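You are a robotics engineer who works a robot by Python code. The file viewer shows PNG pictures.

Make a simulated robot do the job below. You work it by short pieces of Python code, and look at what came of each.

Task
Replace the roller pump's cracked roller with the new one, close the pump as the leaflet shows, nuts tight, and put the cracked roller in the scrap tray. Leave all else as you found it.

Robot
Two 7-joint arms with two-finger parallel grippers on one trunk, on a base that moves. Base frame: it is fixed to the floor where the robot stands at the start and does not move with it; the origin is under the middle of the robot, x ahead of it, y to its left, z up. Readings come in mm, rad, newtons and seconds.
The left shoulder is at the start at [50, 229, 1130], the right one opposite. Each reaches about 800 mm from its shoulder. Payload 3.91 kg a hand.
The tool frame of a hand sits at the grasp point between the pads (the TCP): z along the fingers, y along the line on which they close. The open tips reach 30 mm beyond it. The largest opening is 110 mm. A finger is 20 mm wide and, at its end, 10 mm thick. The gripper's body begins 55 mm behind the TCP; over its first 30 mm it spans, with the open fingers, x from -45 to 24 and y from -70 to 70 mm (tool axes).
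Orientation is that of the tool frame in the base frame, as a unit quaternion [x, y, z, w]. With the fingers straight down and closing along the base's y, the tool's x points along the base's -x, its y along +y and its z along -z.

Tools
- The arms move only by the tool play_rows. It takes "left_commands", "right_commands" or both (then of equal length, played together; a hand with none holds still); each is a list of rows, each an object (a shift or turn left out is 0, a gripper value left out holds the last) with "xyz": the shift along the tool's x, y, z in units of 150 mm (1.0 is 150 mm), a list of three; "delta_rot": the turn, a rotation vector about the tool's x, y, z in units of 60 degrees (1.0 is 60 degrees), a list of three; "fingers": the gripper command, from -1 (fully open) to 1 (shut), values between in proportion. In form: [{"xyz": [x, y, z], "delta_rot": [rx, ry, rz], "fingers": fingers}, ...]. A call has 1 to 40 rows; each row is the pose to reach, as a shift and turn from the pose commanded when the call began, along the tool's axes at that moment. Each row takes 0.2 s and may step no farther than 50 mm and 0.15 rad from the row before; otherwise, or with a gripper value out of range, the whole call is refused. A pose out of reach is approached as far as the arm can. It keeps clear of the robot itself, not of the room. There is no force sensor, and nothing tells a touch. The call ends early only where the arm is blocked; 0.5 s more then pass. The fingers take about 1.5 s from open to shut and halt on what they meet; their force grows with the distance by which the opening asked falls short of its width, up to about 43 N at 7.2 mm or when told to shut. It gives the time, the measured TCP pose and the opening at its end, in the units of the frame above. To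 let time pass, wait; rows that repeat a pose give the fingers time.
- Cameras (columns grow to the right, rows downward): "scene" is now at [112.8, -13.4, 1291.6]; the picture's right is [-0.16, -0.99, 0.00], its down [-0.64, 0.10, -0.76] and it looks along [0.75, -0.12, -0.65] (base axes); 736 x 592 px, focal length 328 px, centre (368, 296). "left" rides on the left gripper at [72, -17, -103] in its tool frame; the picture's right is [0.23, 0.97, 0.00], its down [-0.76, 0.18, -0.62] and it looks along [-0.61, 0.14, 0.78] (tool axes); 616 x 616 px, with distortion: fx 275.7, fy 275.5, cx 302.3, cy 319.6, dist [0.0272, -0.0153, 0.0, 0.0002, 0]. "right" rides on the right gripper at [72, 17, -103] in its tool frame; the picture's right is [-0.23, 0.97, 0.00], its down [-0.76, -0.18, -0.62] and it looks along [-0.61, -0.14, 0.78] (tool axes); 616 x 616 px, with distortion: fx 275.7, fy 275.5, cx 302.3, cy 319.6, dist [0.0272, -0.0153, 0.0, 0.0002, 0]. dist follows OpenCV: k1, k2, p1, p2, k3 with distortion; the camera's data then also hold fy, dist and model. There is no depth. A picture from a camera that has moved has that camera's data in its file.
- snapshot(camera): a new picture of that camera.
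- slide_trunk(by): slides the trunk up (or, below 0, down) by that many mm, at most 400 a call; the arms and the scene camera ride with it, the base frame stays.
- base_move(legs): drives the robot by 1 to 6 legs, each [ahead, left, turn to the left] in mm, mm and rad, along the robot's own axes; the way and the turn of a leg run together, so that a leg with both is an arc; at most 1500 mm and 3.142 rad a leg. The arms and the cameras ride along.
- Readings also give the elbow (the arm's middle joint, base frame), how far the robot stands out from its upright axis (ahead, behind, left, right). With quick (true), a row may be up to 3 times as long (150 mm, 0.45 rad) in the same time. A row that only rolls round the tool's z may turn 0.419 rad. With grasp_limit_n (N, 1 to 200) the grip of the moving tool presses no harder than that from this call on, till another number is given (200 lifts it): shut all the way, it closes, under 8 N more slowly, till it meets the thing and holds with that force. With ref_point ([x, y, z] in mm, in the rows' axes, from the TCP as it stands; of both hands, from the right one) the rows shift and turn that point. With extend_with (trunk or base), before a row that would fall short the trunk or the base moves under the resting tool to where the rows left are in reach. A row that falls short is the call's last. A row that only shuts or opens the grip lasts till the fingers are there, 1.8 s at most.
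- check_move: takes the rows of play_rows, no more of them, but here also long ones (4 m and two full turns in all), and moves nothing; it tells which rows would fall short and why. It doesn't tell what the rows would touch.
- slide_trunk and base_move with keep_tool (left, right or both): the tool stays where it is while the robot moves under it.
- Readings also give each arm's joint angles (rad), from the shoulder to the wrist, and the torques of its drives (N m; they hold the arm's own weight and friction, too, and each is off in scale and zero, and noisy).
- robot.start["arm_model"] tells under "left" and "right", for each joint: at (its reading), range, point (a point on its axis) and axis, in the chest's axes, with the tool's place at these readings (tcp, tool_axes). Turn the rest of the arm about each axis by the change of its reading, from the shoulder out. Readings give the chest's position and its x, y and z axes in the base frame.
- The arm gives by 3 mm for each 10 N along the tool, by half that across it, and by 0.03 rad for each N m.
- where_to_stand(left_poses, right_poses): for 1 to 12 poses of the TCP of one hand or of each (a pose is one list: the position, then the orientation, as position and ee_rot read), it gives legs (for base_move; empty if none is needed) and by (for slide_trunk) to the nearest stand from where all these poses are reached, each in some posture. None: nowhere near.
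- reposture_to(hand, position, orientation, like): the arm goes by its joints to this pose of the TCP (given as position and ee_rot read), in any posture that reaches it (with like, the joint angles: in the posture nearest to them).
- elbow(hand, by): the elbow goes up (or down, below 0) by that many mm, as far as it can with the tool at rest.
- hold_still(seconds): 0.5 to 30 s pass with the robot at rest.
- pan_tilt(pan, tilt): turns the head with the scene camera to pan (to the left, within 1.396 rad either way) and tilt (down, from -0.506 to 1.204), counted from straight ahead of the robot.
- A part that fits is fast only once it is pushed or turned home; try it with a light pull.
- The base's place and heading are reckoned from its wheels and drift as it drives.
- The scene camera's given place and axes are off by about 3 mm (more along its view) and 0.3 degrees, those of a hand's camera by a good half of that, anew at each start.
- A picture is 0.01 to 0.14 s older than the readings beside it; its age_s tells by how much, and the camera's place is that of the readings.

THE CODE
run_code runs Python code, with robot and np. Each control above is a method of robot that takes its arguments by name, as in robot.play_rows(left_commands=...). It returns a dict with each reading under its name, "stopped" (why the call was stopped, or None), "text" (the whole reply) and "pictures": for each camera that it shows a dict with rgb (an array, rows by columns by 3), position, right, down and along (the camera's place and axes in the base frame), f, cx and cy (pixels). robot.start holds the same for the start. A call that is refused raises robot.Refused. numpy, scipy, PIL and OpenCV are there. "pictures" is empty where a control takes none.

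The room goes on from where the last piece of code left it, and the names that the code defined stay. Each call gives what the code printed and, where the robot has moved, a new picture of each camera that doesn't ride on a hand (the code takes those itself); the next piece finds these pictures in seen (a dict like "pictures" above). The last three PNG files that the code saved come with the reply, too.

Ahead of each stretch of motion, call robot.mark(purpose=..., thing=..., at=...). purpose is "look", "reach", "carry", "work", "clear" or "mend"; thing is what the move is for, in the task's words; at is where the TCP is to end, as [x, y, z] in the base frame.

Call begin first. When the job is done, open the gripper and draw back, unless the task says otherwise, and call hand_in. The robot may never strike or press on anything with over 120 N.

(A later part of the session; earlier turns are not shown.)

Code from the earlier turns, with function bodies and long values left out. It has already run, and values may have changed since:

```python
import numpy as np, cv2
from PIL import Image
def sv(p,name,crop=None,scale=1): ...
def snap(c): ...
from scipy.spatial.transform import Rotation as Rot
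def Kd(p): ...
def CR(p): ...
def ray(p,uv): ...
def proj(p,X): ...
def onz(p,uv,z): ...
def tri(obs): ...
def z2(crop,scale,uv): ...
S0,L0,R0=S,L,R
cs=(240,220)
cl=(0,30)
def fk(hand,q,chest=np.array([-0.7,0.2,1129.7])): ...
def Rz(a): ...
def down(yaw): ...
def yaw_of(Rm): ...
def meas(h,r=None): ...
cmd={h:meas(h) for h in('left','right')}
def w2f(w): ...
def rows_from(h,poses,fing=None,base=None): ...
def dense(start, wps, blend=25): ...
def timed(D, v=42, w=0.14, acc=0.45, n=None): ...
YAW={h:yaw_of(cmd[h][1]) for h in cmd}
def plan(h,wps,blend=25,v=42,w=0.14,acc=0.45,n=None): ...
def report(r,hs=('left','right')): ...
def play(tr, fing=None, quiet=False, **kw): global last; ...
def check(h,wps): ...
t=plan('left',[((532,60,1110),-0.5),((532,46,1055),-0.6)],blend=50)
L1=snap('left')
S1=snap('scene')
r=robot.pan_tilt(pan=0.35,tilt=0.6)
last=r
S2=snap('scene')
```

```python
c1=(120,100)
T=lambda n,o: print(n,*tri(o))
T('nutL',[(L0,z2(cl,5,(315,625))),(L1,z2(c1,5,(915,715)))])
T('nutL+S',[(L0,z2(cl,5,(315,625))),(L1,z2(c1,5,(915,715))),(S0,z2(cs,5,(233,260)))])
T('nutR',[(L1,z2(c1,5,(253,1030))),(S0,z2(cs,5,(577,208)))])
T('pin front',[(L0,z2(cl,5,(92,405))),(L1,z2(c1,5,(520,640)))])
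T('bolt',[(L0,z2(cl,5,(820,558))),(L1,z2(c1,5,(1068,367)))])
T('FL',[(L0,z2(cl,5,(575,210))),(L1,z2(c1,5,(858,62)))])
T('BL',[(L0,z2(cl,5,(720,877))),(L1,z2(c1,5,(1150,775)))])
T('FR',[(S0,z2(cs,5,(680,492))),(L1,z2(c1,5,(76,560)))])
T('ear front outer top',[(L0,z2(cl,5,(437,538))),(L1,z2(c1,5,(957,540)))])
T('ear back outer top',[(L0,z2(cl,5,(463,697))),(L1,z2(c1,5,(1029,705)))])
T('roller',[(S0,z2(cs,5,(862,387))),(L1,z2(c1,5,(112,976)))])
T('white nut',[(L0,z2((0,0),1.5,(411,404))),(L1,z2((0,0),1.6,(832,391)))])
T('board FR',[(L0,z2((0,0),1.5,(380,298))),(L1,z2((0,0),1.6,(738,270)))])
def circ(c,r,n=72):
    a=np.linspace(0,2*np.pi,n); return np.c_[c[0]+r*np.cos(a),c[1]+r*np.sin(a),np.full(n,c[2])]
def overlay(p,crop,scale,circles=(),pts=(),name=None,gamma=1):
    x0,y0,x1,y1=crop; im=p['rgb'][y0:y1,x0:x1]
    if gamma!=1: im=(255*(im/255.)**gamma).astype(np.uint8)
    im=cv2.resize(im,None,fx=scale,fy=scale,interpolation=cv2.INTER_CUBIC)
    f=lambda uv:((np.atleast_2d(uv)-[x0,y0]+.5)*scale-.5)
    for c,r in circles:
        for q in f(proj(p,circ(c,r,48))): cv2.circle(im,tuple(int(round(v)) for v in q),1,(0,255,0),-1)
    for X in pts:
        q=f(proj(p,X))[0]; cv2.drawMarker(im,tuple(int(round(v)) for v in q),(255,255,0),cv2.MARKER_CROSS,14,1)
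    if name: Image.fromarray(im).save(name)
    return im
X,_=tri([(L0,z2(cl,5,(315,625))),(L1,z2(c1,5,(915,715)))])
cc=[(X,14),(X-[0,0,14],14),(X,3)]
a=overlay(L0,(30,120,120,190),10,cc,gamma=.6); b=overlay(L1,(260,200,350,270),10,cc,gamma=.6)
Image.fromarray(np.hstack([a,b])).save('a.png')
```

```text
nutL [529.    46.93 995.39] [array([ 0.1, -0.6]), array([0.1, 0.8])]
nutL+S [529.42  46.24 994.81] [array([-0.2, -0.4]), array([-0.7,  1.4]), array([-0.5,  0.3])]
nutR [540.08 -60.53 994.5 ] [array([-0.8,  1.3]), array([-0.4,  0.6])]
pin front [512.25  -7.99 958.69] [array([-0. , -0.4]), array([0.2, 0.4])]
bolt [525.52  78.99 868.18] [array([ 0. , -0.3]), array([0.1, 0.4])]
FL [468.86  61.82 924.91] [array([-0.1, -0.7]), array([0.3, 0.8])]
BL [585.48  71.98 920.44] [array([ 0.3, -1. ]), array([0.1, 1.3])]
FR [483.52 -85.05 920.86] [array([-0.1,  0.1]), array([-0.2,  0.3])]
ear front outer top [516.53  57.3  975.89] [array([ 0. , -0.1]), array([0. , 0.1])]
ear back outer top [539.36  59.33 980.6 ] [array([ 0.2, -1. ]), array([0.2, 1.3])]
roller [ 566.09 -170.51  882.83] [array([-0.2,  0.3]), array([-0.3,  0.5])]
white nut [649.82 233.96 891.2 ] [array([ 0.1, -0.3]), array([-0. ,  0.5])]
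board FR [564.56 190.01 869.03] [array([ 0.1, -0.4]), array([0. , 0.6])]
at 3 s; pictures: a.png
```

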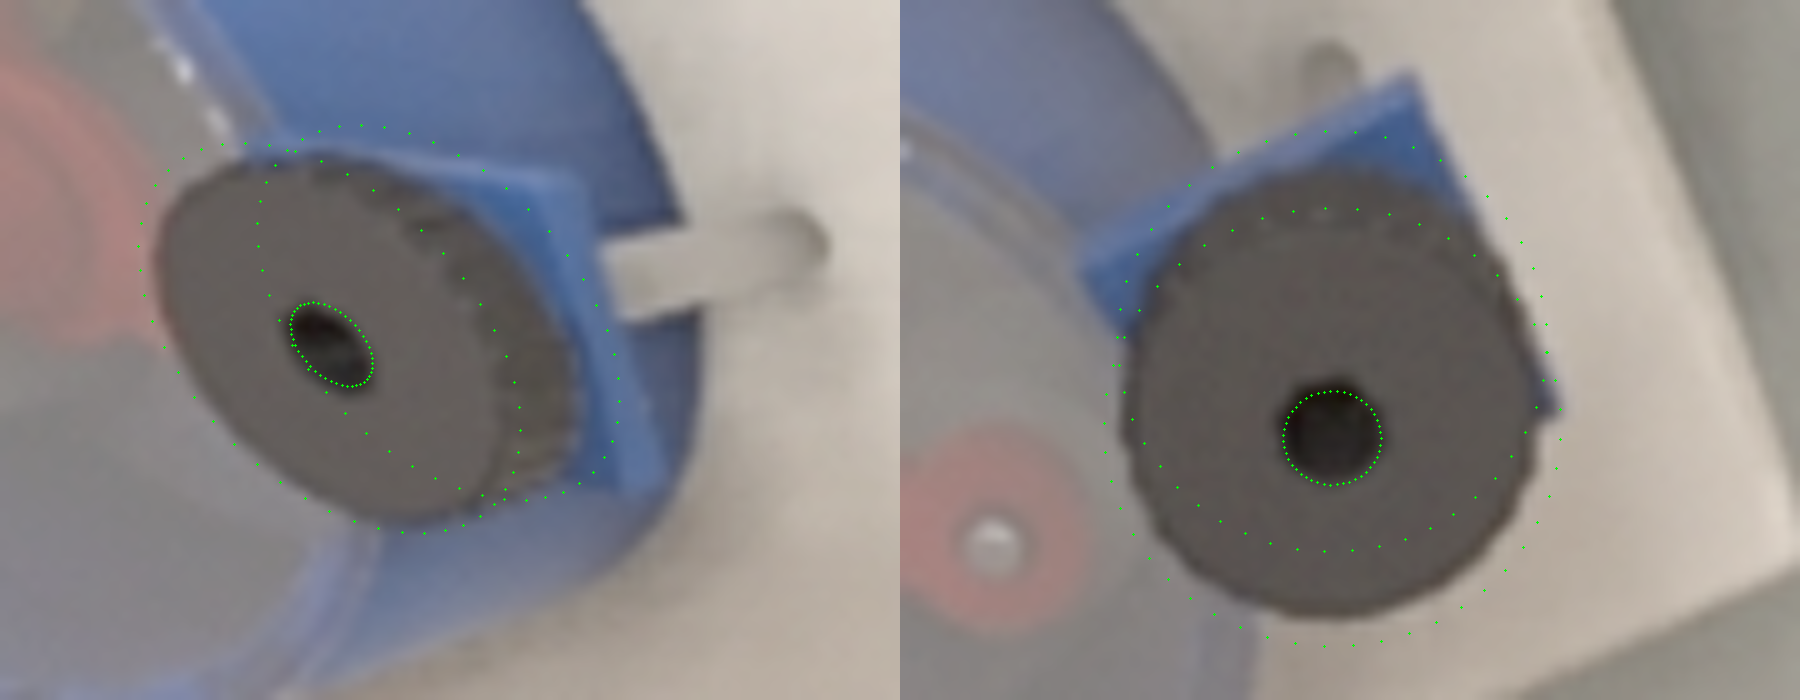

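```python
def tool2base(h,pts,r=None):
    p,Rm=meas(h,r); return np.atleast_2d(pts)@Rm.T+p
w=52.2/2
pts=tool2base('left',[[x,y,z] for x in(-10,10) for y in(-w,w) for z in (30,15,0,-15,-30)]+[[0,0,30],[0,0,0]])
overlay(L1,(180,220,440,380),6,pts=pts,name='a.png',gamma=.6)
p,Rm=meas('left'); print(Rm.T@(L1['position']-p), (Rm.T@CR(L1)).round(4))
p,Rm=meas('left',robot.start); print(Rm.T@(L0['position']-p), (Rm.T@CR(L0)).round(4))
np.set_printoptions(precision=4); print(meas('left')[1], last['left_ee_rot'], L1['along'], L1['right']); np.set_printoptions(precision=2)
```

```text
[  72.12  -16.73 -103.42] [[ 0.23 -0.76 -0.61]
 [ 0.97  0.18  0.14]
 [-0.   -0.62  0.78]]
[  72.   -17.2 -102.5] [[ 0.23 -0.76 -0.61]
 [ 0.97  0.18  0.14]
 [ 0.   -0.62  0.78]]
[[-0.8293  0.5587 -0.0044]
 [ 0.5588  0.8293 -0.0007]
 [ 0.0032 -0.0031 -1.    ]] [0.292, 0.956, -0.001, -0.002] [ 0.5791 -0.2218 -0.7845] [ 0.357   0.9341 -0.0006]
at 3 s; pictures: a.png
```

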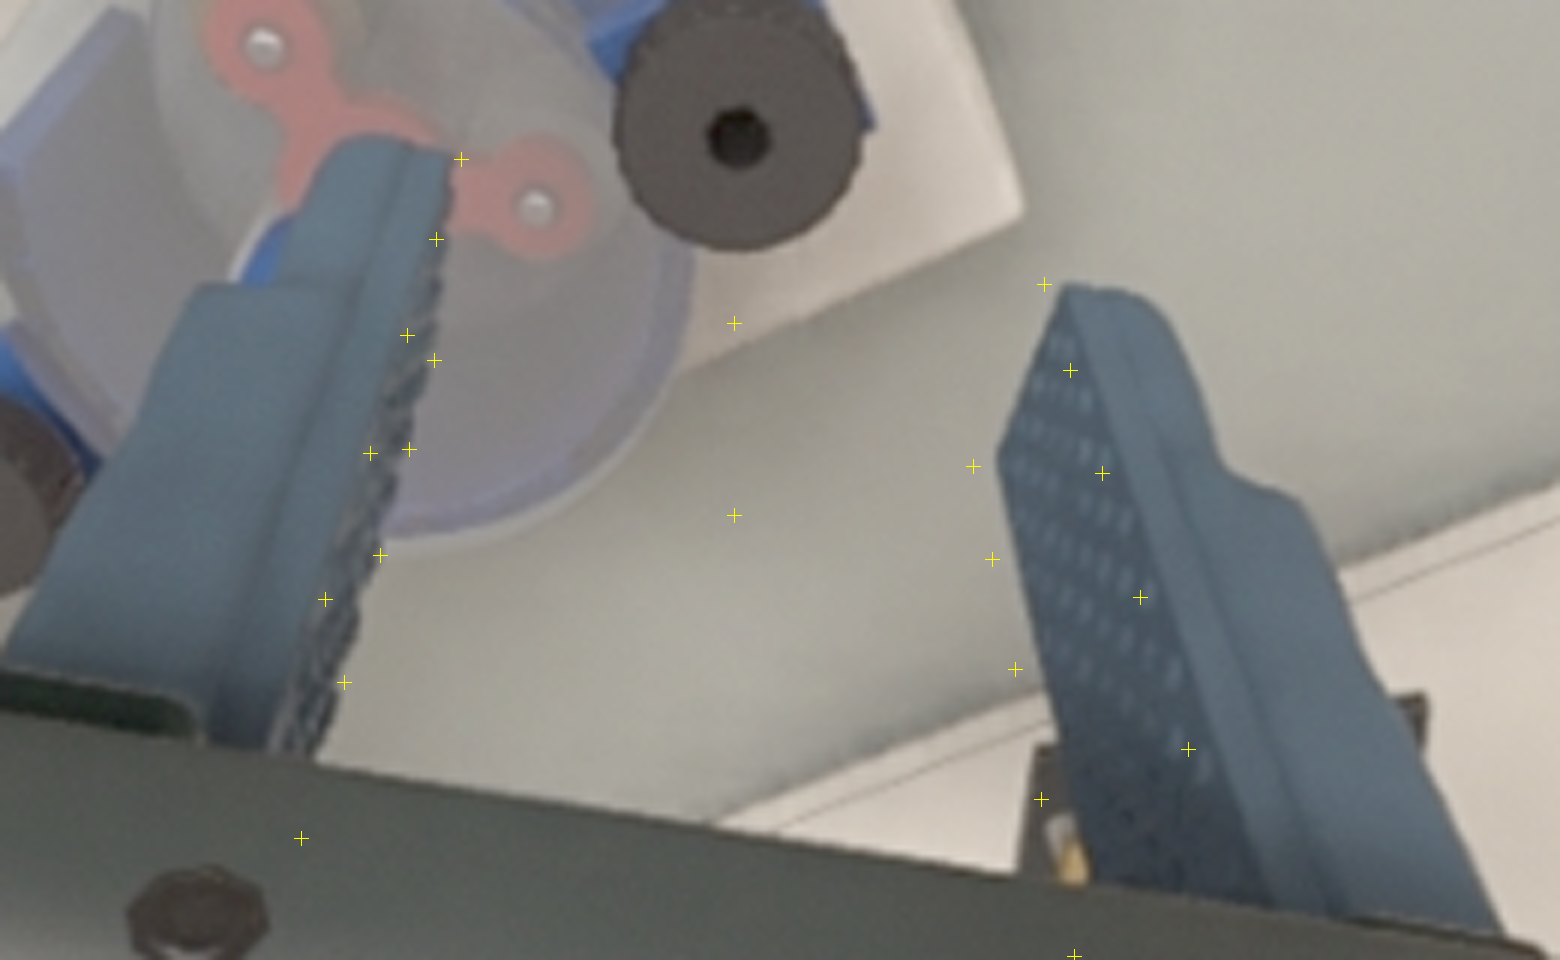

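```python
cmd['right']=(cmd['right'][0],down(0)); YAW['right']=0.
print(onz(L1,z2(c1,5,(915,715)),994))
robot.mark(purpose='reach',thing='left nut',at=[529.3,46,1014])
last=robot.pan_tilt(pan=0.0,tilt=0.65)
t=plan('left',[((528.3,47,1015.5),-0.62)],v=25)
r=play({'left':t})
L2=snap('left'); S3=snap('scene')
w=r['left_width']/2
pts=tool2base('left',[[x,y,z] for x in(-10,10) for y in(-w,w) for z in (30,)]+[[0,0,30],[0,0,20]])
overlay(L2,(180,180,440,380),6,[((529.3,46,994),13)],pts=pts,name='a.png',gamma=.6)
u=proj(S3,(535,-5,990)).astype(int); overlay(S3,(u[0]-80,u[1]-60,u[0]+80,u[1]+60),8,pts=pts,name='b.png',gamma=.7)
```

```text
[529.05  46.81 994.  ]
t=5.6 left p [ 529.1   45.9 1013.6] dev [ 0.8 -1.1 -1.9] rotdev(mrad) [ 0.61  1.91 -0.09] yaw -0.620 w 52.2 
    q [ 1.78  0.25 -1.66  1.25 -1.37  1.6  -2.77] tq [19.07  1.04  5.68 -0.94 -0.08 -0.03  0.1 ]
at 6 s; pictures: scene, a.png, b.png
```

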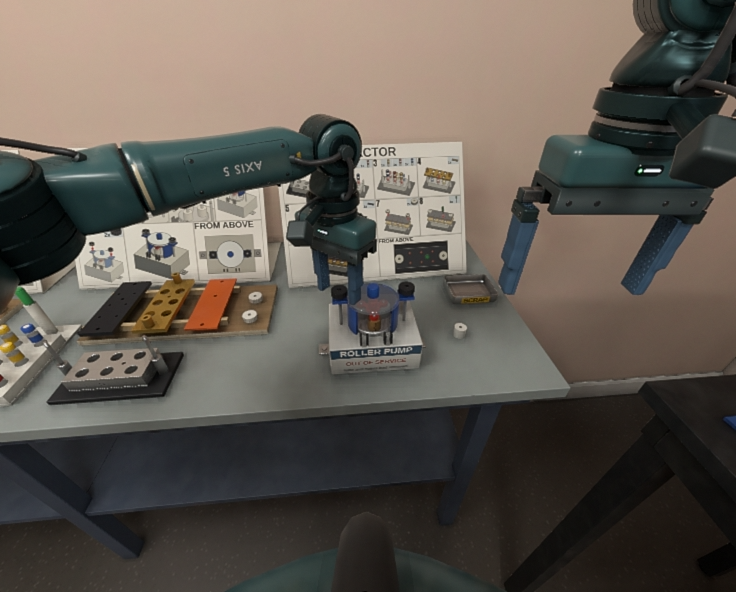

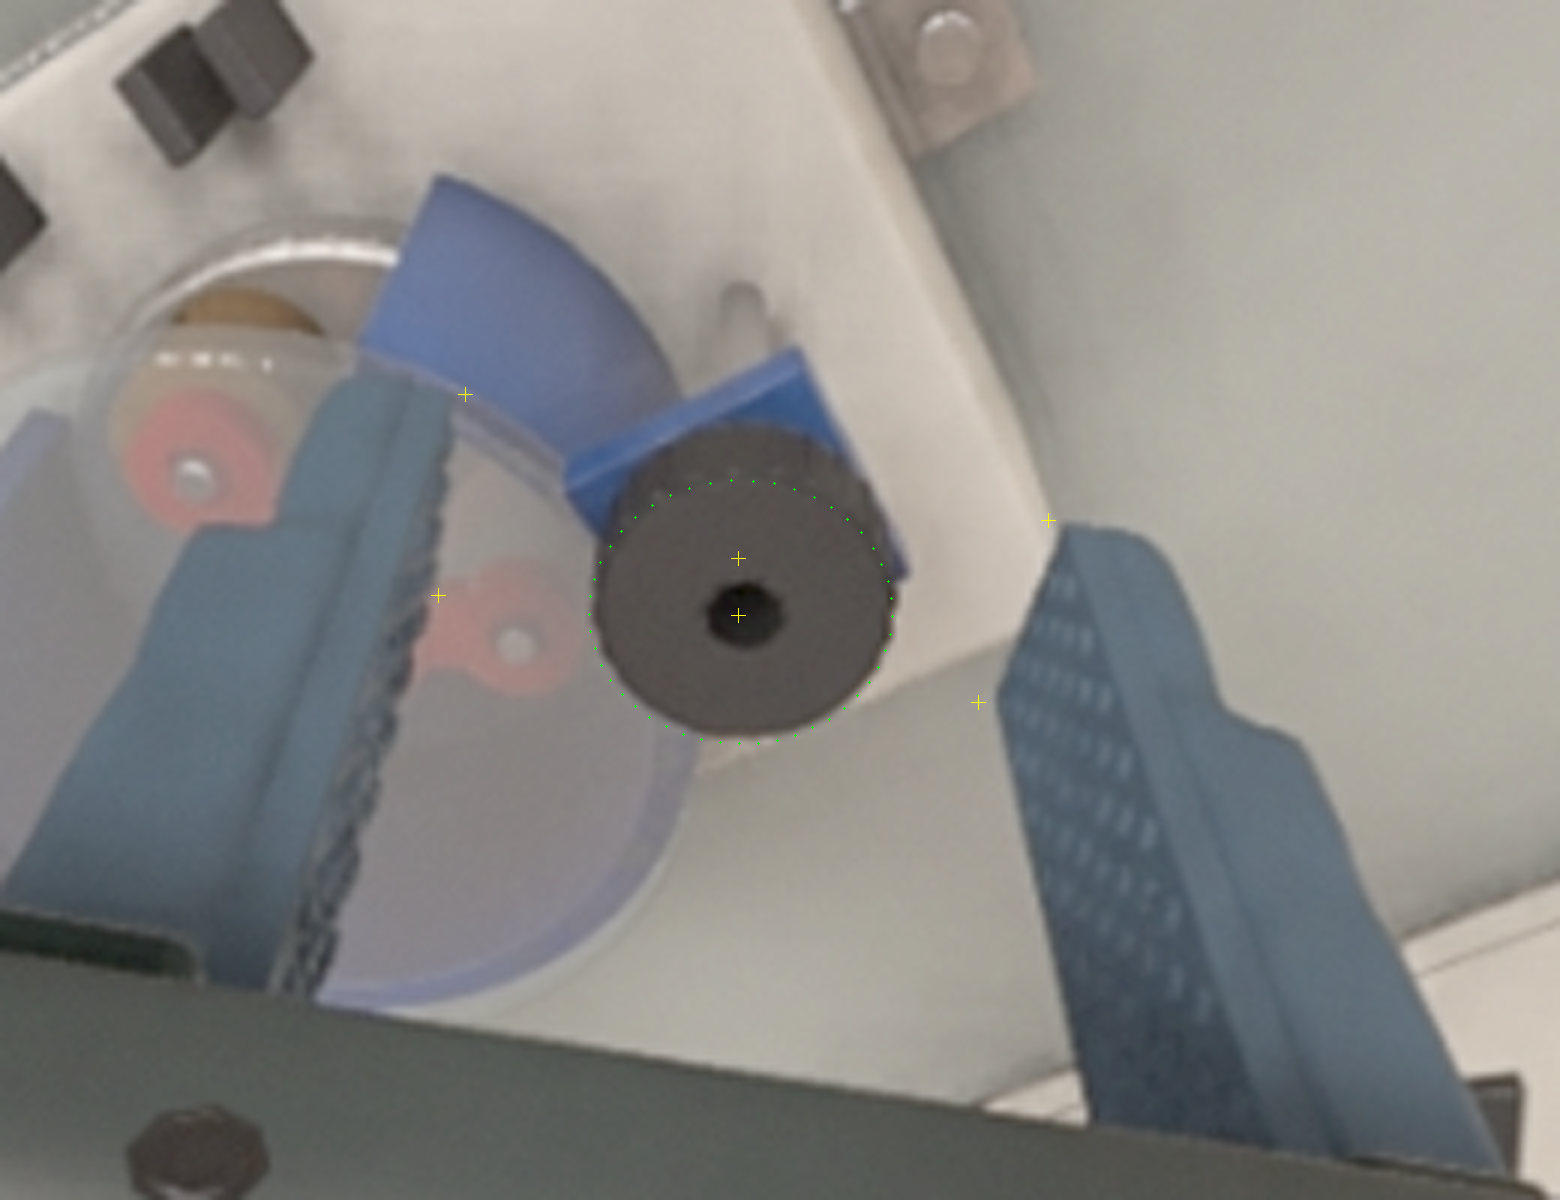

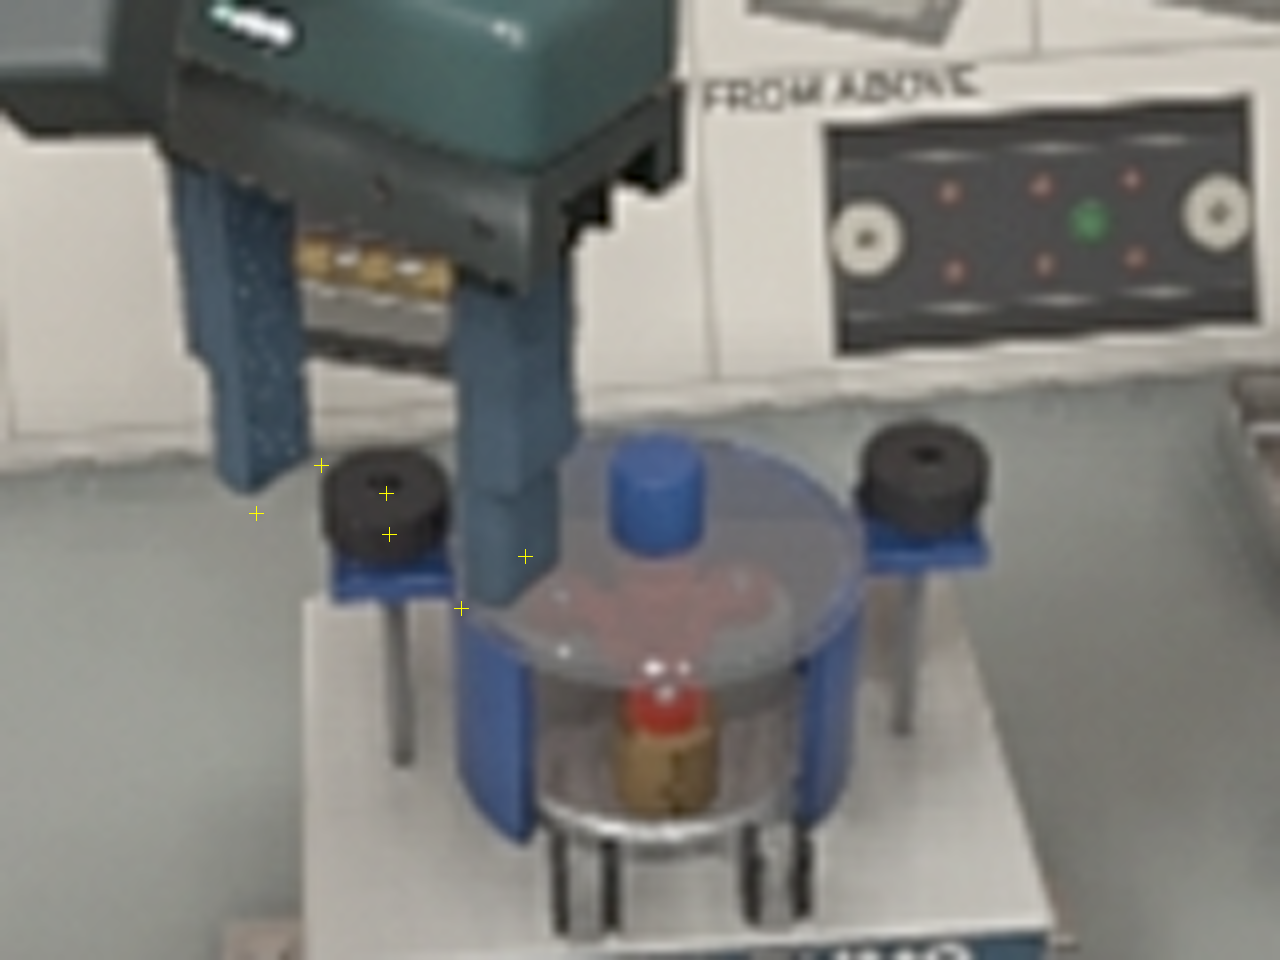

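```python
def hold(h,n=1): return np.array([np.r_[cmd[h][0],YAW[h],0]]*n)
def rolltraj(h,y1,w=0.40,acc=0.16):
    y0=YAW[h]; d=abs(y1-y0); 
    s=np.linspace(0,d,400); sp=np.minimum(w,np.minimum(np.sqrt(2*acc*s),np.sqrt(2*acc*(d-s)+1e-12)))
    Tt=np.r_[0,np.cumsum(2*np.diff(s)/(sp[1:]+sp[:-1]))]
    N=int(np.ceil(Tt[-1])); ys=y0+np.sign(y1-y0)*np.interp(np.linspace(0,Tt[-1],N+1)[1:],Tt,s)
    return np.array([np.r_[cmd[h][0],y,0] for y in ys])
robot.mark(purpose='work',thing='left nut',at=[529.3,46,1014])
r=play({'left':hold('left')},{'left':{0:1.0}})
L3=snap('left')
r=play({'left':rolltraj('left',0.4,w=0.25,acc=0.1)})
L4=snap('left')
a=overlay(L3,(230,210,380,340),6,gamma=.6); b=overlay(L4,(230,210,380,340),6,gamma=.6)
Image.fromarray(np.hstack([a,b])).save('a.png')
```

```text
t=6.8 left p [ 529.8   45.7 1014.3] dev [ 1.5 -1.3 -1.2] rotdev(mrad) [ 1.22  3.81 -0.09] yaw -0.620 w 24.4 
    q [ 1.78  0.25 -1.66  1.24 -1.37  1.6  -2.77] tq [20.76  0.23  6.54 -1.16 -0.02 -0.17  0.08]
t=8.6 left p [ 529.8   44.8 1012.5] dev [ 1.5 -2.2 -3. ] rotdev(mrad) [-2.36  1.56  8.91] yaw 0.400 w 24.4 
    q [ 1.8   0.25 -1.7   1.25 -1.33  1.58 -1.75] tq [23.99  1.34  7.07 -1.88  0.07  0.4   0.12]
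at 9 s; pictures: scene, a.png
```

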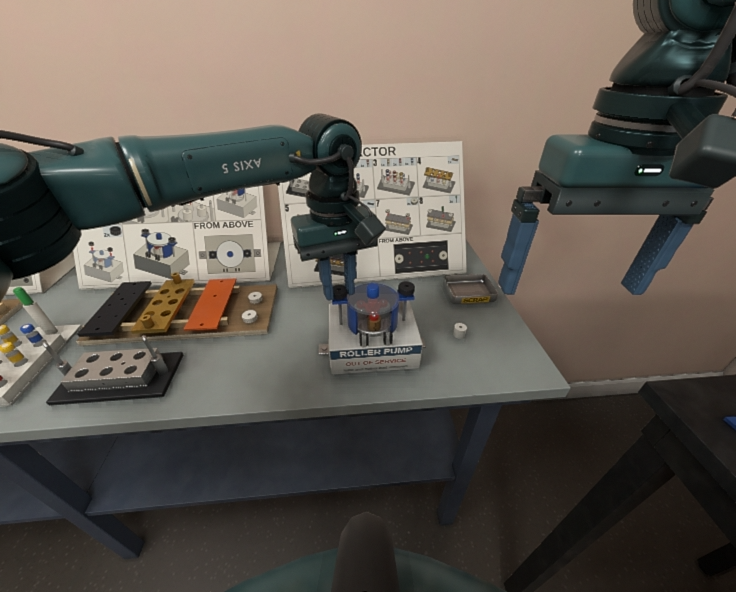

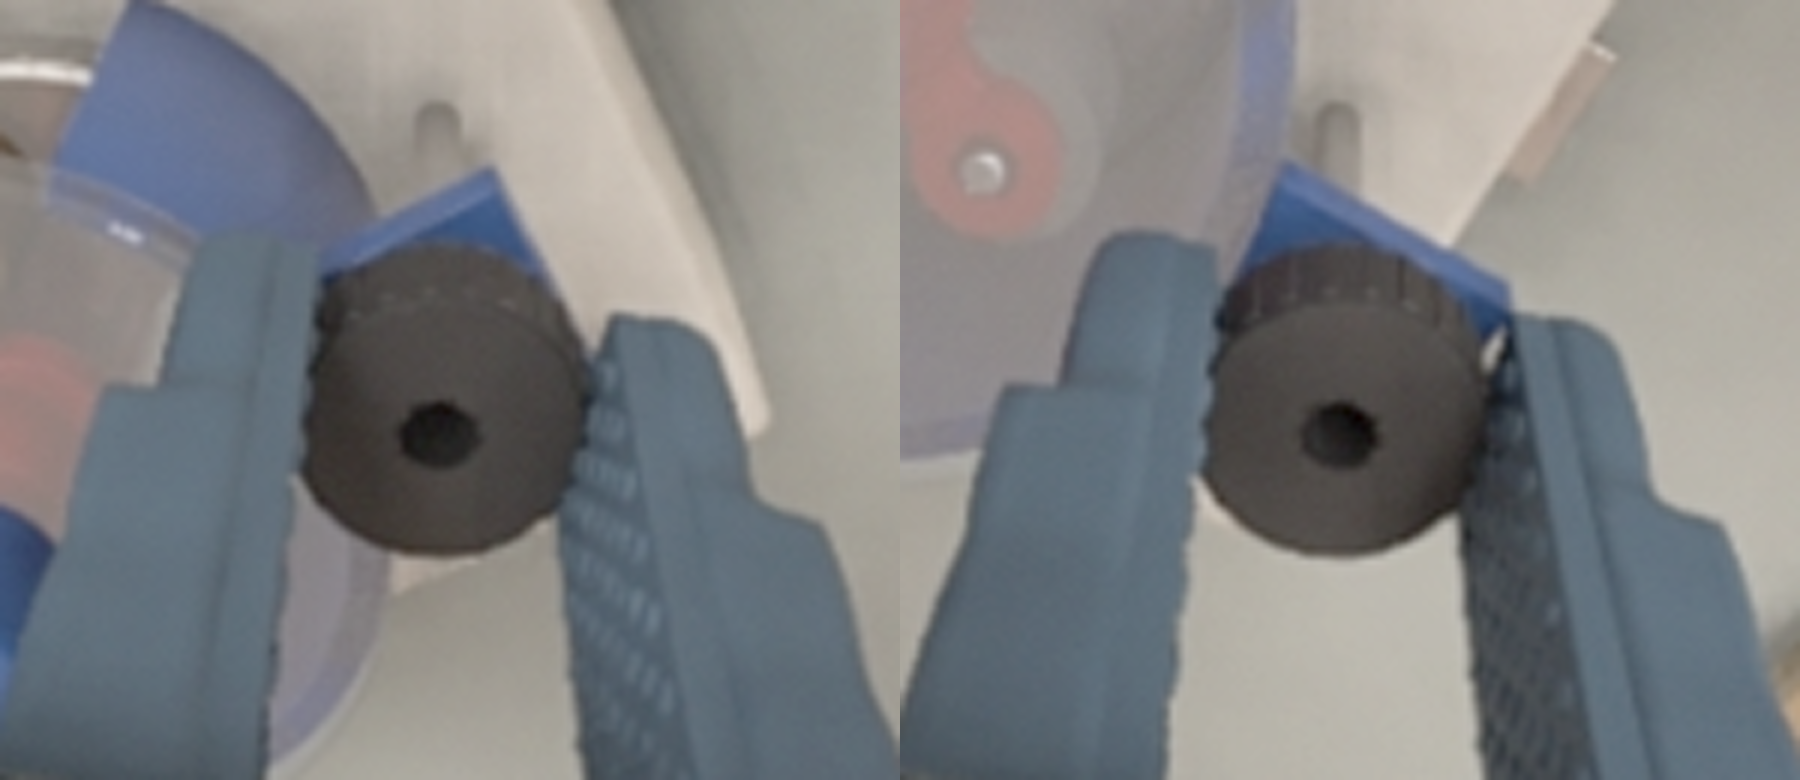

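```python
def camtcp(p,h):
    # TCP as the camera's data give it
    off=np.array([72,-17 if h=='left' else 17,-103.])
    return p['position']-meas(h)[1]@off
print(camtcp(L4,'left'), fk('left',last['left_joint angles'],np.array(last['chest position']))[0], last['chest position'])
r=play({'left':rolltraj('left',4.9)})
L5=snap('left')
print(camtcp(L5,'left'), fk('left',last['left_joint angles'],np.array(last['chest position']))[0], last['chest position'])
a=overlay(L4,(230,210,380,340),6,gamma=.6); b=overlay(L5,(230,210,380,340),6,gamma=.6)
Image.fromarray(np.hstack([a,b])).save('a.png')
S4=snap('scene')
a=overlay(S3,(310,260,400,340),10,gamma=.7); b=overlay(S4,(310,260,400,340),10,gamma=.7)
Image.fromarray(np.hstack([a,b])).save('b.png')
```

```text
[ 530.14   44.88 1013.3 ] [ 529.35   46.07 1015.03] [0.2, 0.5, 1130.0]
t=11.8 left p [ 530.9   46.6 1013.9] dev [ 2.6 -0.4 -1.6] rotdev(mrad) [-3.83 -4.62  2.16] yaw 4.900 w 24.2 
    q [ 2.07  0.15 -2.15  1.25 -0.93  1.31  2.62] tq [19.98  1.02  5.15 -4.17  0.36  0.32  0.12]
[ 531.25   46.61 1014.4 ] [ 529.49   47.08 1015.22] [-0.0, 0.7, 1130.4]
at 12 s; pictures: scene, a.png, b.png
```

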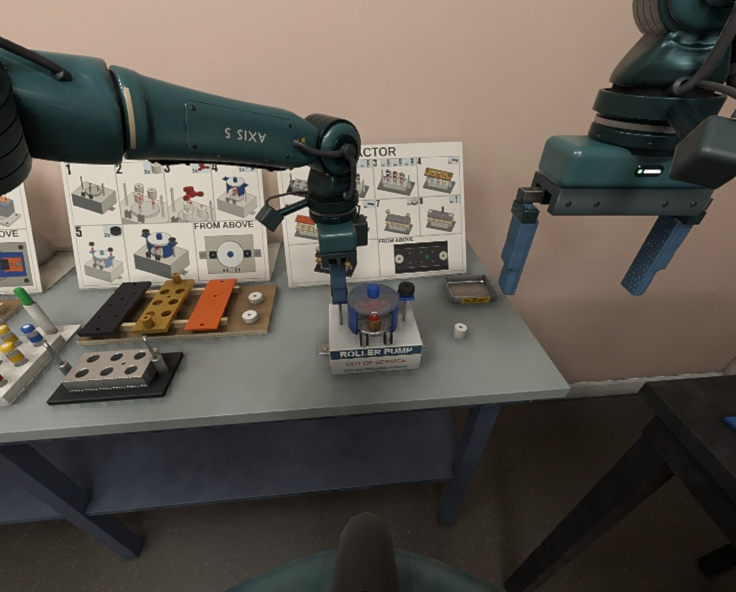

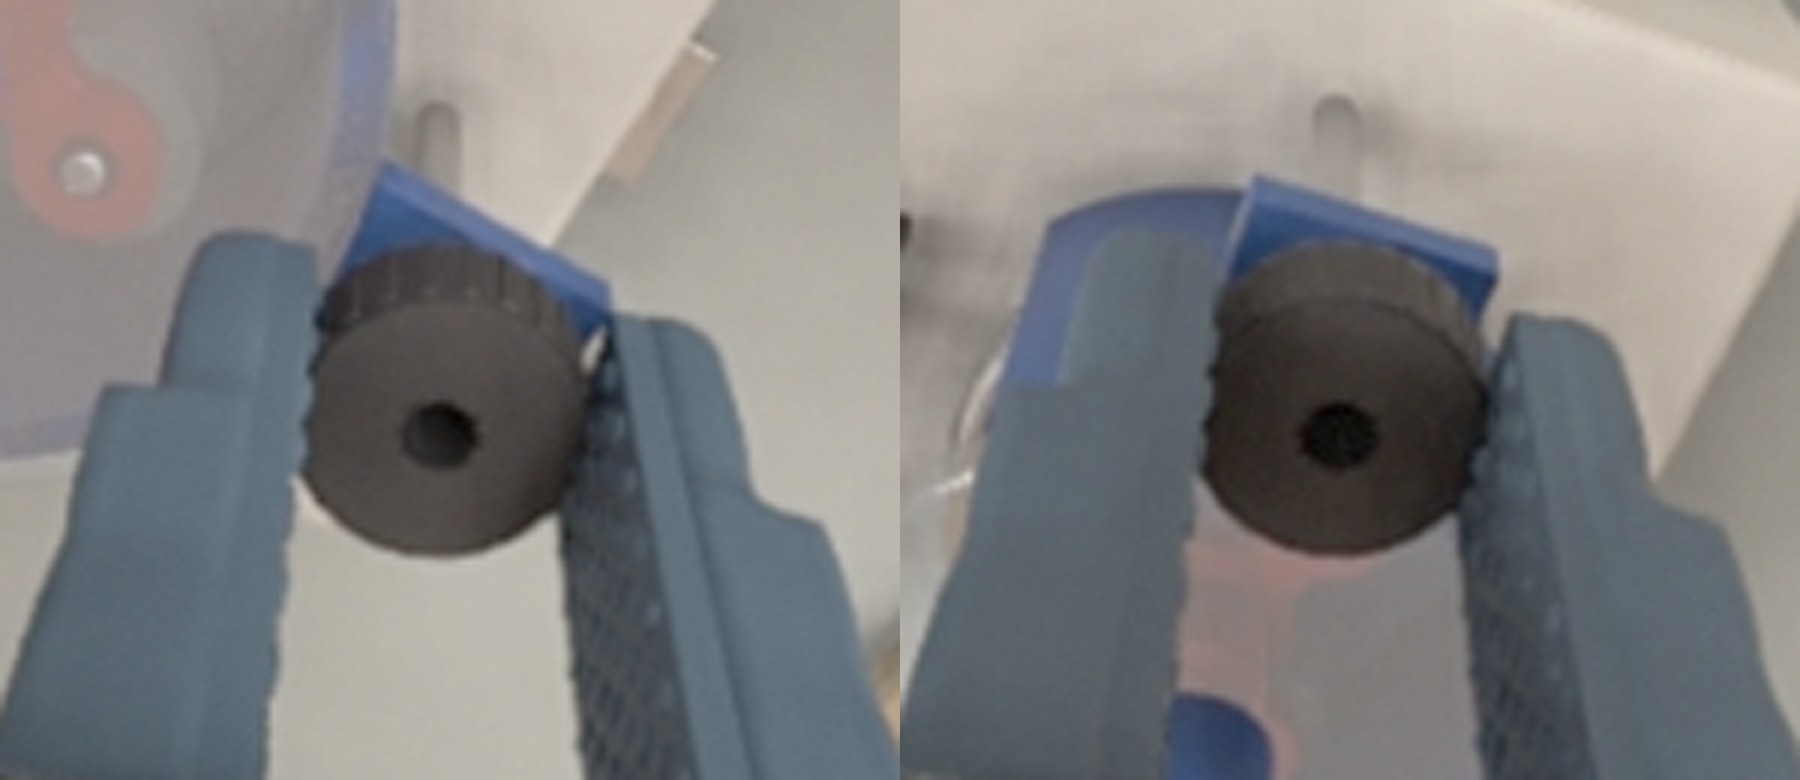

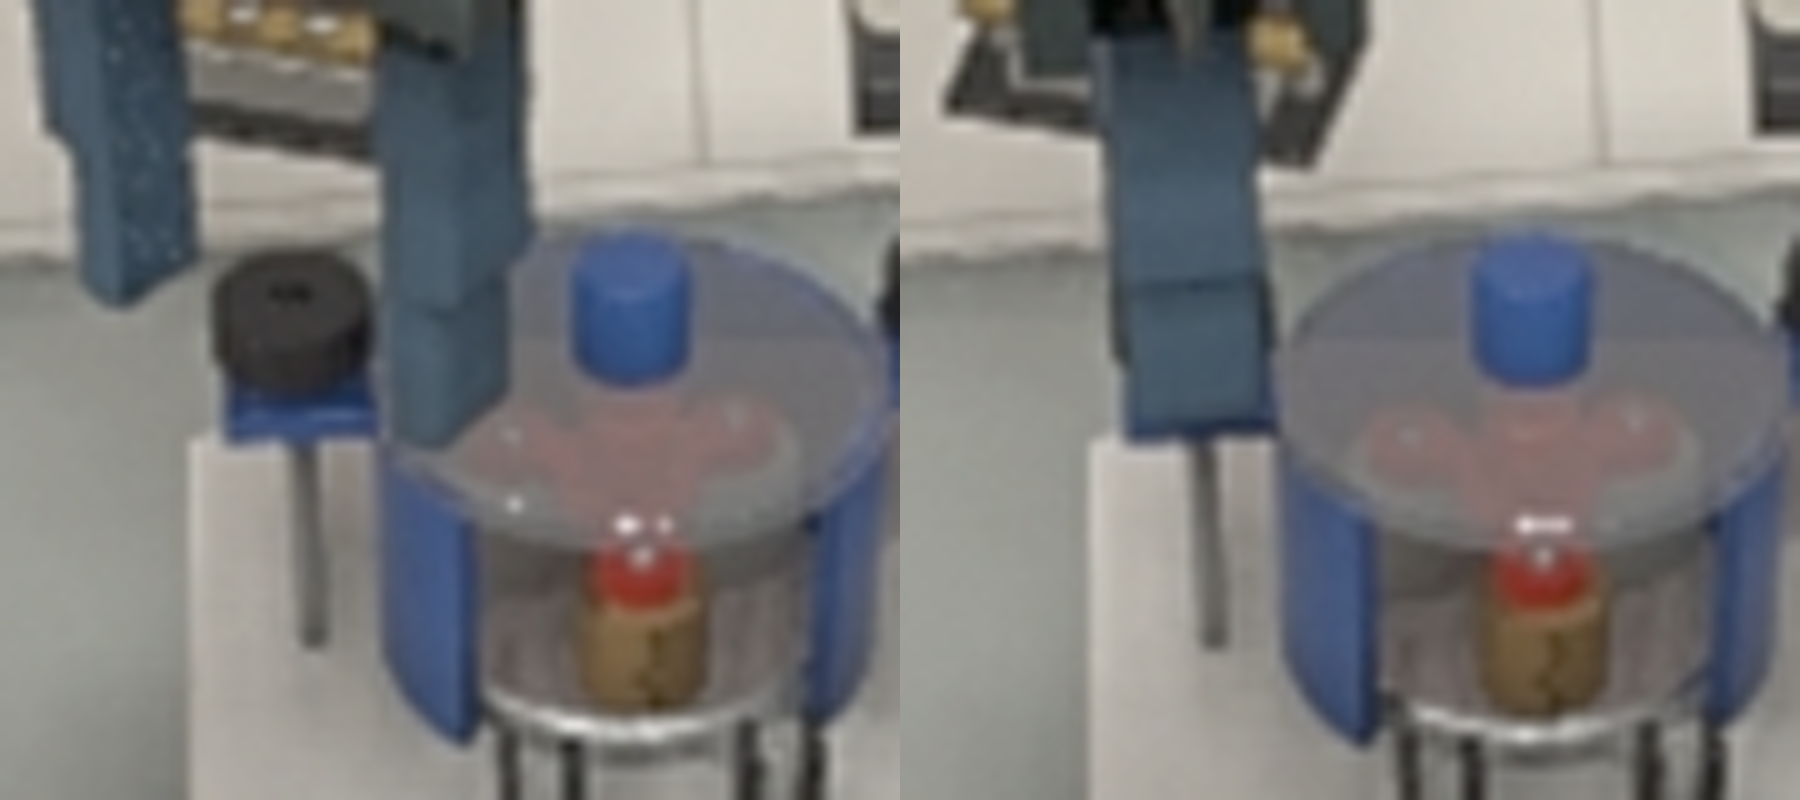

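```python
sv(S4,'a.png',(55,150,285,300),6)
ims=[]
for p in (L3,L4,L5):
    im=p['rgb'][262:302,283:323].astype(float); im=np.clip(im*3,0,255).astype(np.uint8); ims.append(cv2.resize(im,None,fx=12,fy=12,interpolation=cv2.INTER_CUBIC))
im=L1['rgb'][223:263,283:323].astype(float); im=np.clip(im*3,0,255).astype(np.uint8); ims.append(cv2.resize(im,None,fx=12,fy=12,interpolation=cv2.INTER_CUBIC))
Image.fromarray(np.hstack(ims)).save('b.png')
sv(L5,'c.png',scale=1.6)
```

```text
at 12 s; pictures: a.png, b.png, c.png
```

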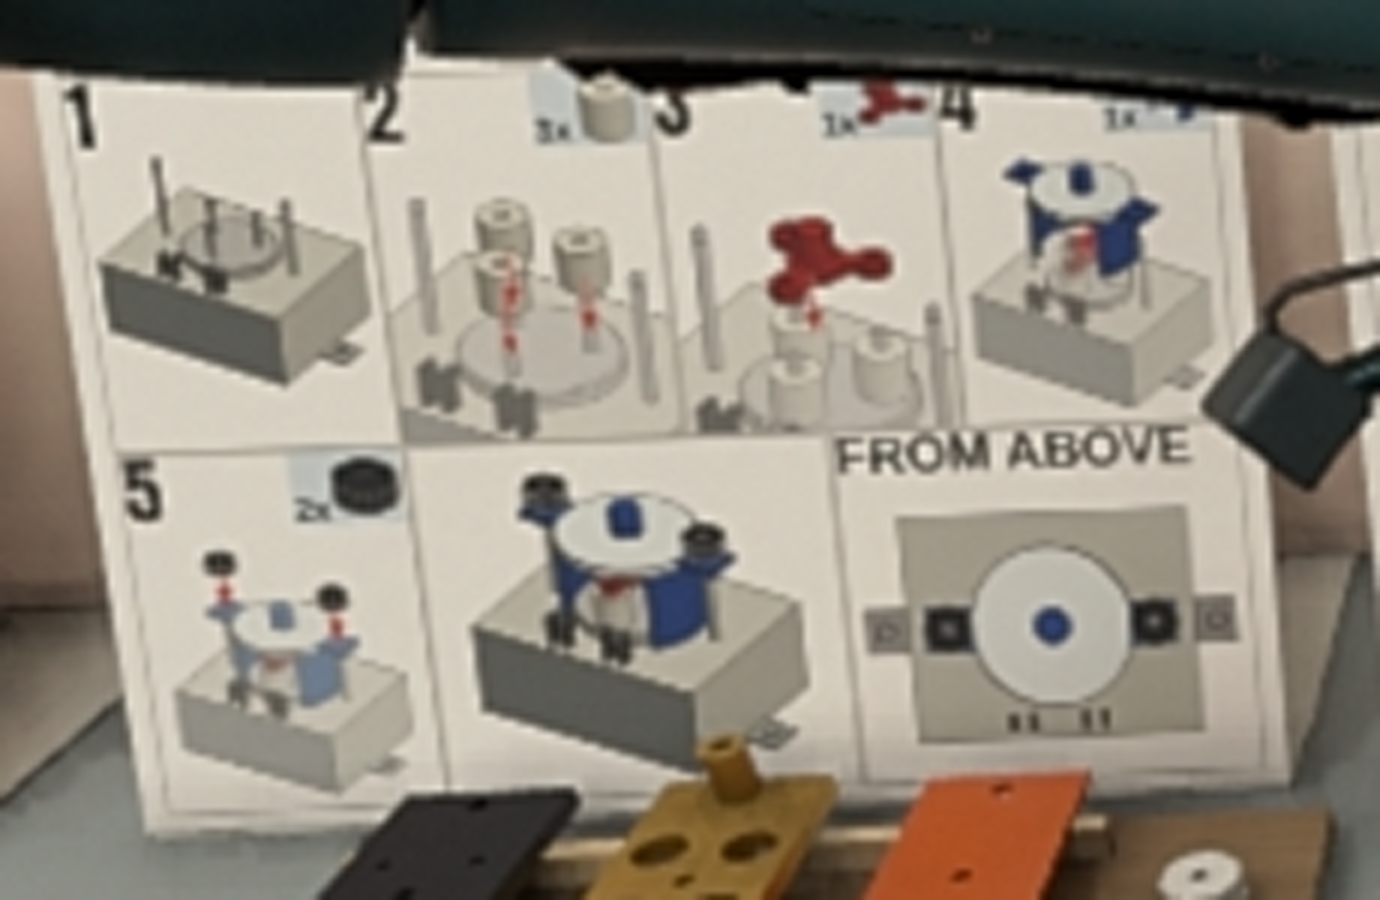

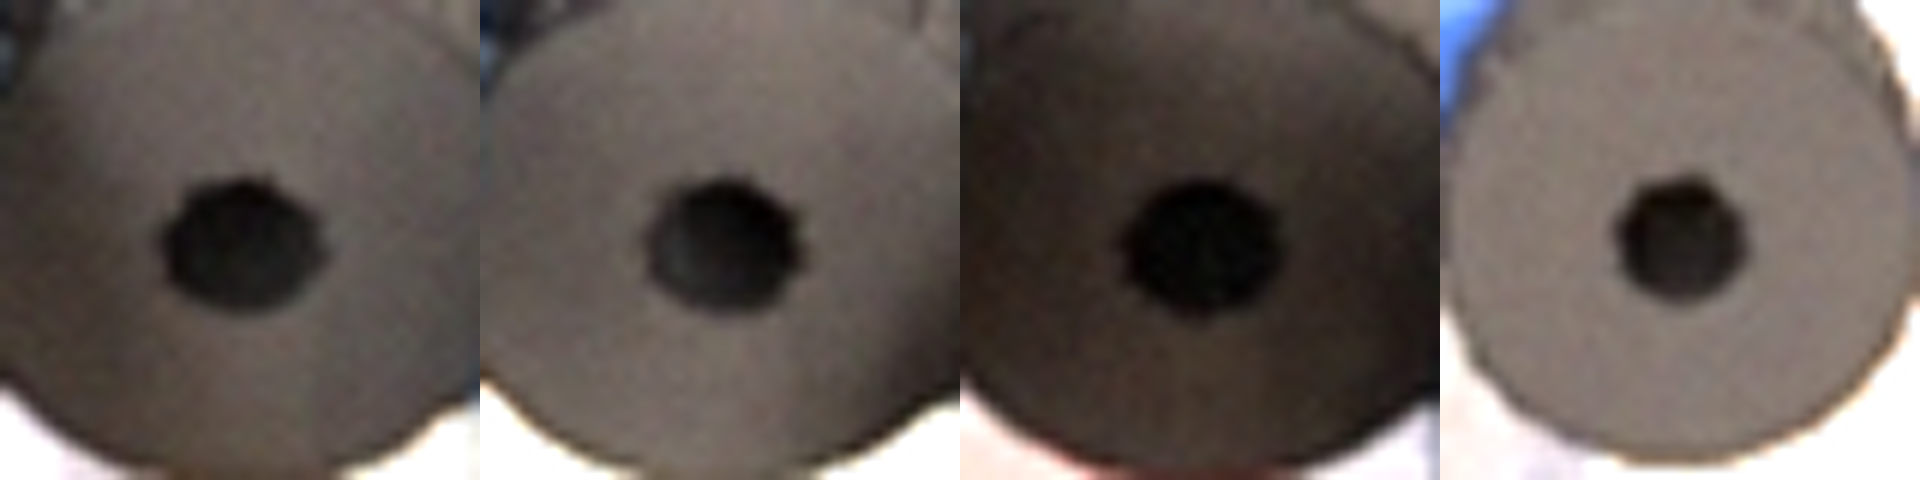

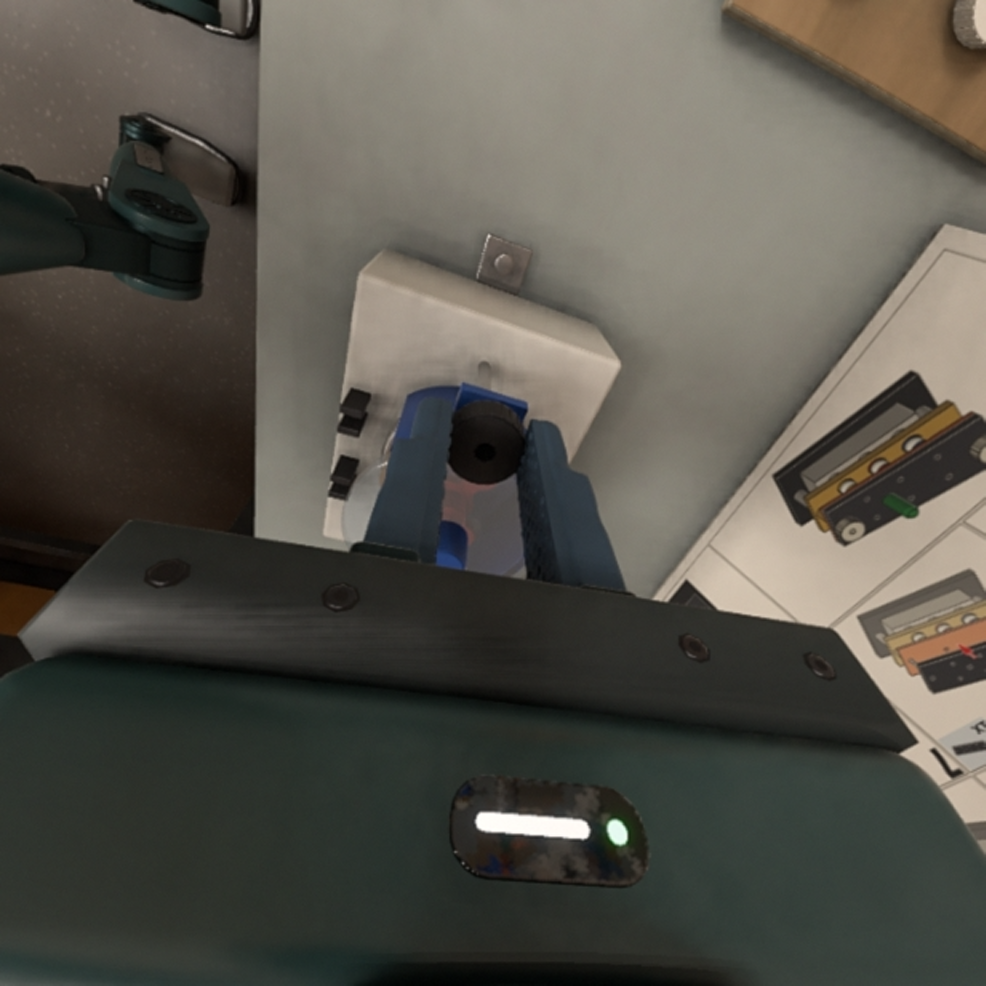

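```python
def shift(pa,pb,box):
    x0,y0,x1,y1=box
    a=cv2.cvtColor(pa['rgb'],cv2.COLOR_RGB2GRAY).astype(np.float32); b=cv2.cvtColor(pb['rgb'],cv2.COLOR_RGB2GRAY).astype(np.float32)
    W=np.array([[1,0,x0],[0,1,y0]],np.float32)
    cc,W=cv2.findTransformECC(a[y0:y1,x0:x1],b,W,cv2.MOTION_TRANSLATION,(3,100,1e-5),None,3)
    return np.array([W[0,2]-x0,W[1,2]-y0]),round(cc,3)
def step(h,d,n=1,yaw=None,**kw):
    p=cmd[h][0]; y1=YAW[h] if yaw is None else yaw
    t=np.array([np.r_[p+np.array(d,float)*(i+1)/n,YAW[h]+(y1-YAW[h])*(i+1)/n,0] for i in range(n)])
    return play({h:t},**kw)
r=step('left',(0.7,-0.3,3),n=2)
L6=snap('left')
print('bolt',shift(L5,L6,(295,140,340,190)),'corner',shift(L5,L6,(365,200,400,245)),'nut',shift(L5,L6,(290,270,316,305)))
X=np.array([525.5,79,868.]); print(proj(L5,X),proj(L5,X-[0,0,1])-proj(L5,X))
X=np.array([586,72,921.]); print(proj(L5,X),proj(L5,X-[0,0,1])-proj(L5,X))
a=overlay(L5,(230,210,380,340),6,gamma=.6); b=overlay(L6,(230,210,380,340),6,gamma=.6)
Image.fromarray(np.hstack([a,b])).save('a.png')
```

```text
t=12.5 left p [ 531.    46.5 1013.9] dev [ 2.  -0.2 -4.6] rotdev(mrad) [0.   0.   2.16] yaw 4.900 w 24.2 
    q [ 2.07  0.15 -2.15  1.25 -0.92  1.32  2.62] tq [25.5   1.09  7.65 -4.91  0.32  0.08  0.13]
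bolt (array([0.49, 0.56], dtype=float32), 0.994) corner (array([0.33, 0.47], dtype=float32), 0.999) nut (array([0.04, 0.02], dtype=float32), 0.999)
[311.71 165.41] [-0.04 -0.24]
[385.94 228.51] [-0.33 -0.51]
at 13 s; pictures: scene, a.png
```

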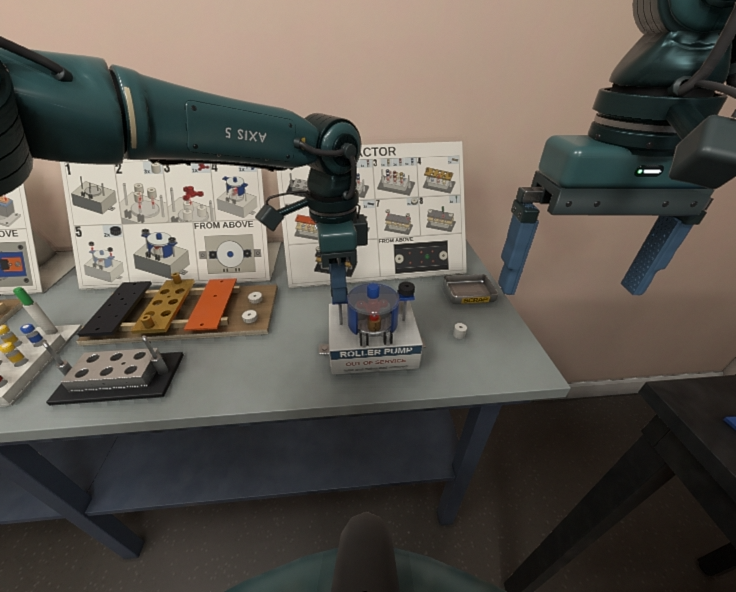

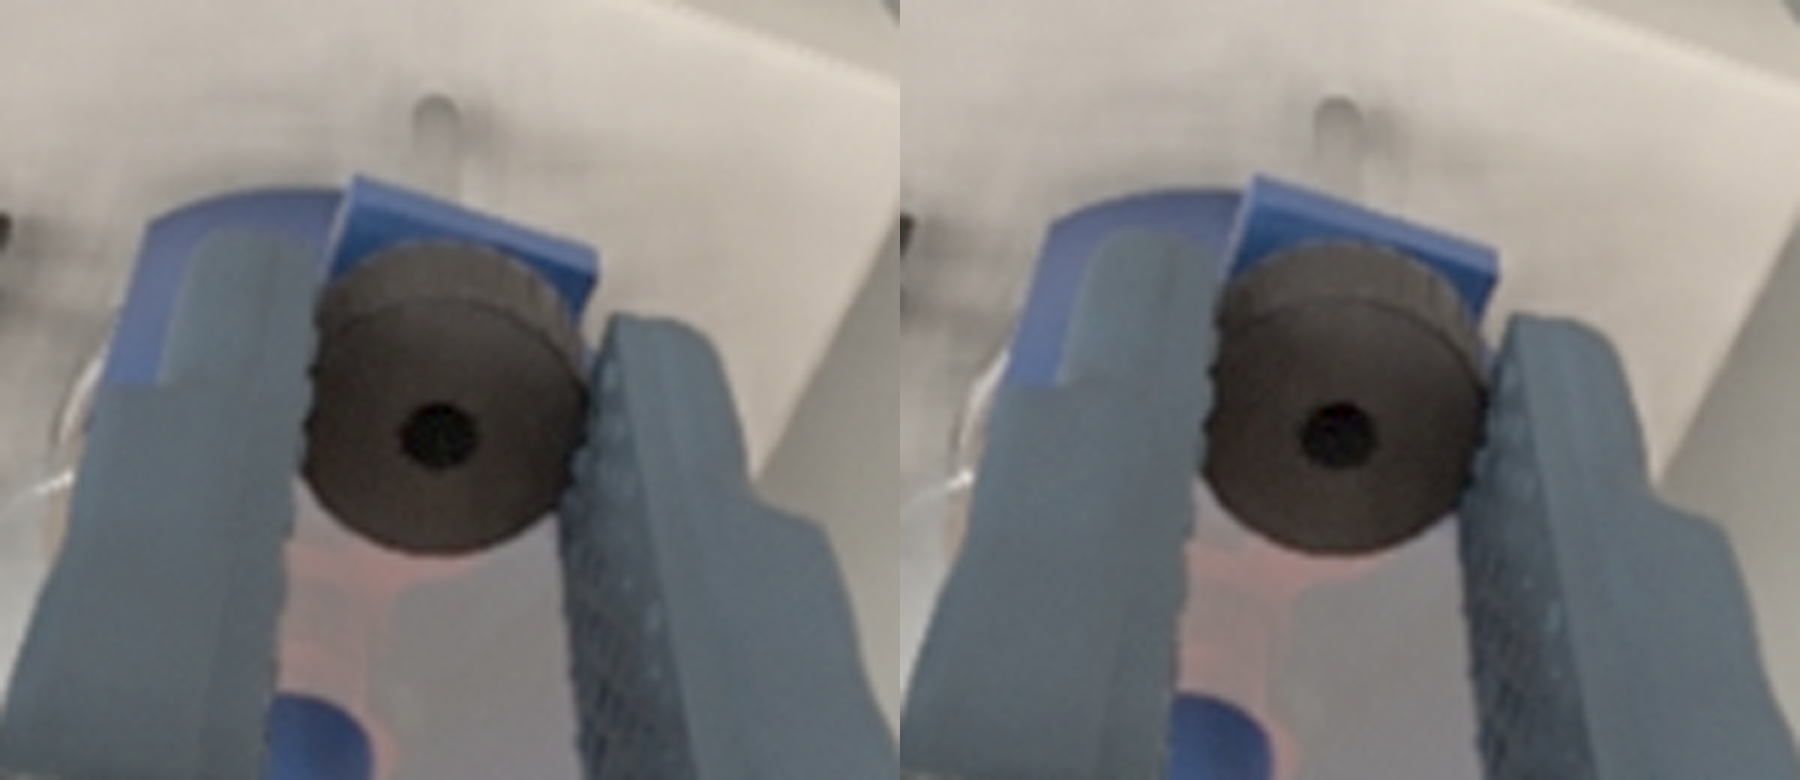

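```python
def rollseq(p0,y0,y1,w=0.41,acc=0.2,d_first=None,d_last=None):
    d=abs(y1-y0); s=np.linspace(0,d,400); sp=np.minimum(w,np.minimum(np.sqrt(2*acc*s),np.sqrt(2*acc*(d-s)+1e-12)))
    Tt=np.r_[0,np.cumsum(2*np.diff(s)/(sp[1:]+sp[:-1]))]
    N=int(np.ceil(Tt[-1])); ys=y0+np.sign(y1-y0)*np.interp(np.linspace(0,Tt[-1],N+1)[1:],Tt,s)
    t=np.array([np.r_[p0,y,0] for y in ys])
    if d_first is not None: t[:,:3]+=d_first
    if d_last is not None: t[-1,:3]+=d_last
    return t
def cycle(h,ya,yb,d_back=(0,0,0),d_end=(0,0,0),wopen=38,**kw):
    a=hold(h); b=rollseq(cmd[h][0],YAW[h],ya,d_first=np.array(d_back,float)); c=b[-1:]
    d=rollseq(c[0,:3],ya,yb,d_last=np.array(d_end,float))
    t=np.vstack([a,b,c,d])
    return play({h:t},{h:{0:w2f(wopen),len(a)+len(b):1.0}},**kw)
r=cycle('left',-0.6,4.9,d_back=(0,0,-2.5),d_end=(0,0,3.5))
L7=snap('left')
print('bolt',shift(L6,L7,(295,140,340,190)),'corner',shift(L6,L7,(365,200,400,245)),'nut',shift(L6,L7,(290,270,316,305)))
a=overlay(L6,(230,210,380,340),6,gamma=.6); b=overlay(L7,(230,210,380,340),6,gamma=.6)
Image.fromarray(np.hstack([a,b])).save('a.png')
```

```text
t=20.8 left p [ 530.5   45.1 1018.4] dev [ 1.5 -1.6 -1.1] rotdev(mrad) [2.82 0.26 4.97] yaw 4.900 w 24.7 
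    q [ 2.07  0.15 -2.14  1.24 -0.94  1.33  2.63] tq [20.32  0.95  4.86 -3.22  0.32  0.31  0.12]
bolt (array([-0.21, -1.29], dtype=float32), 0.995) corner (array([-1.09, -2.36], dtype=float32), 0.998) nut (array([ 0.14, -3.71], dtype=float32), 0.998)
at 21 s; pictures: scene, a.png
```

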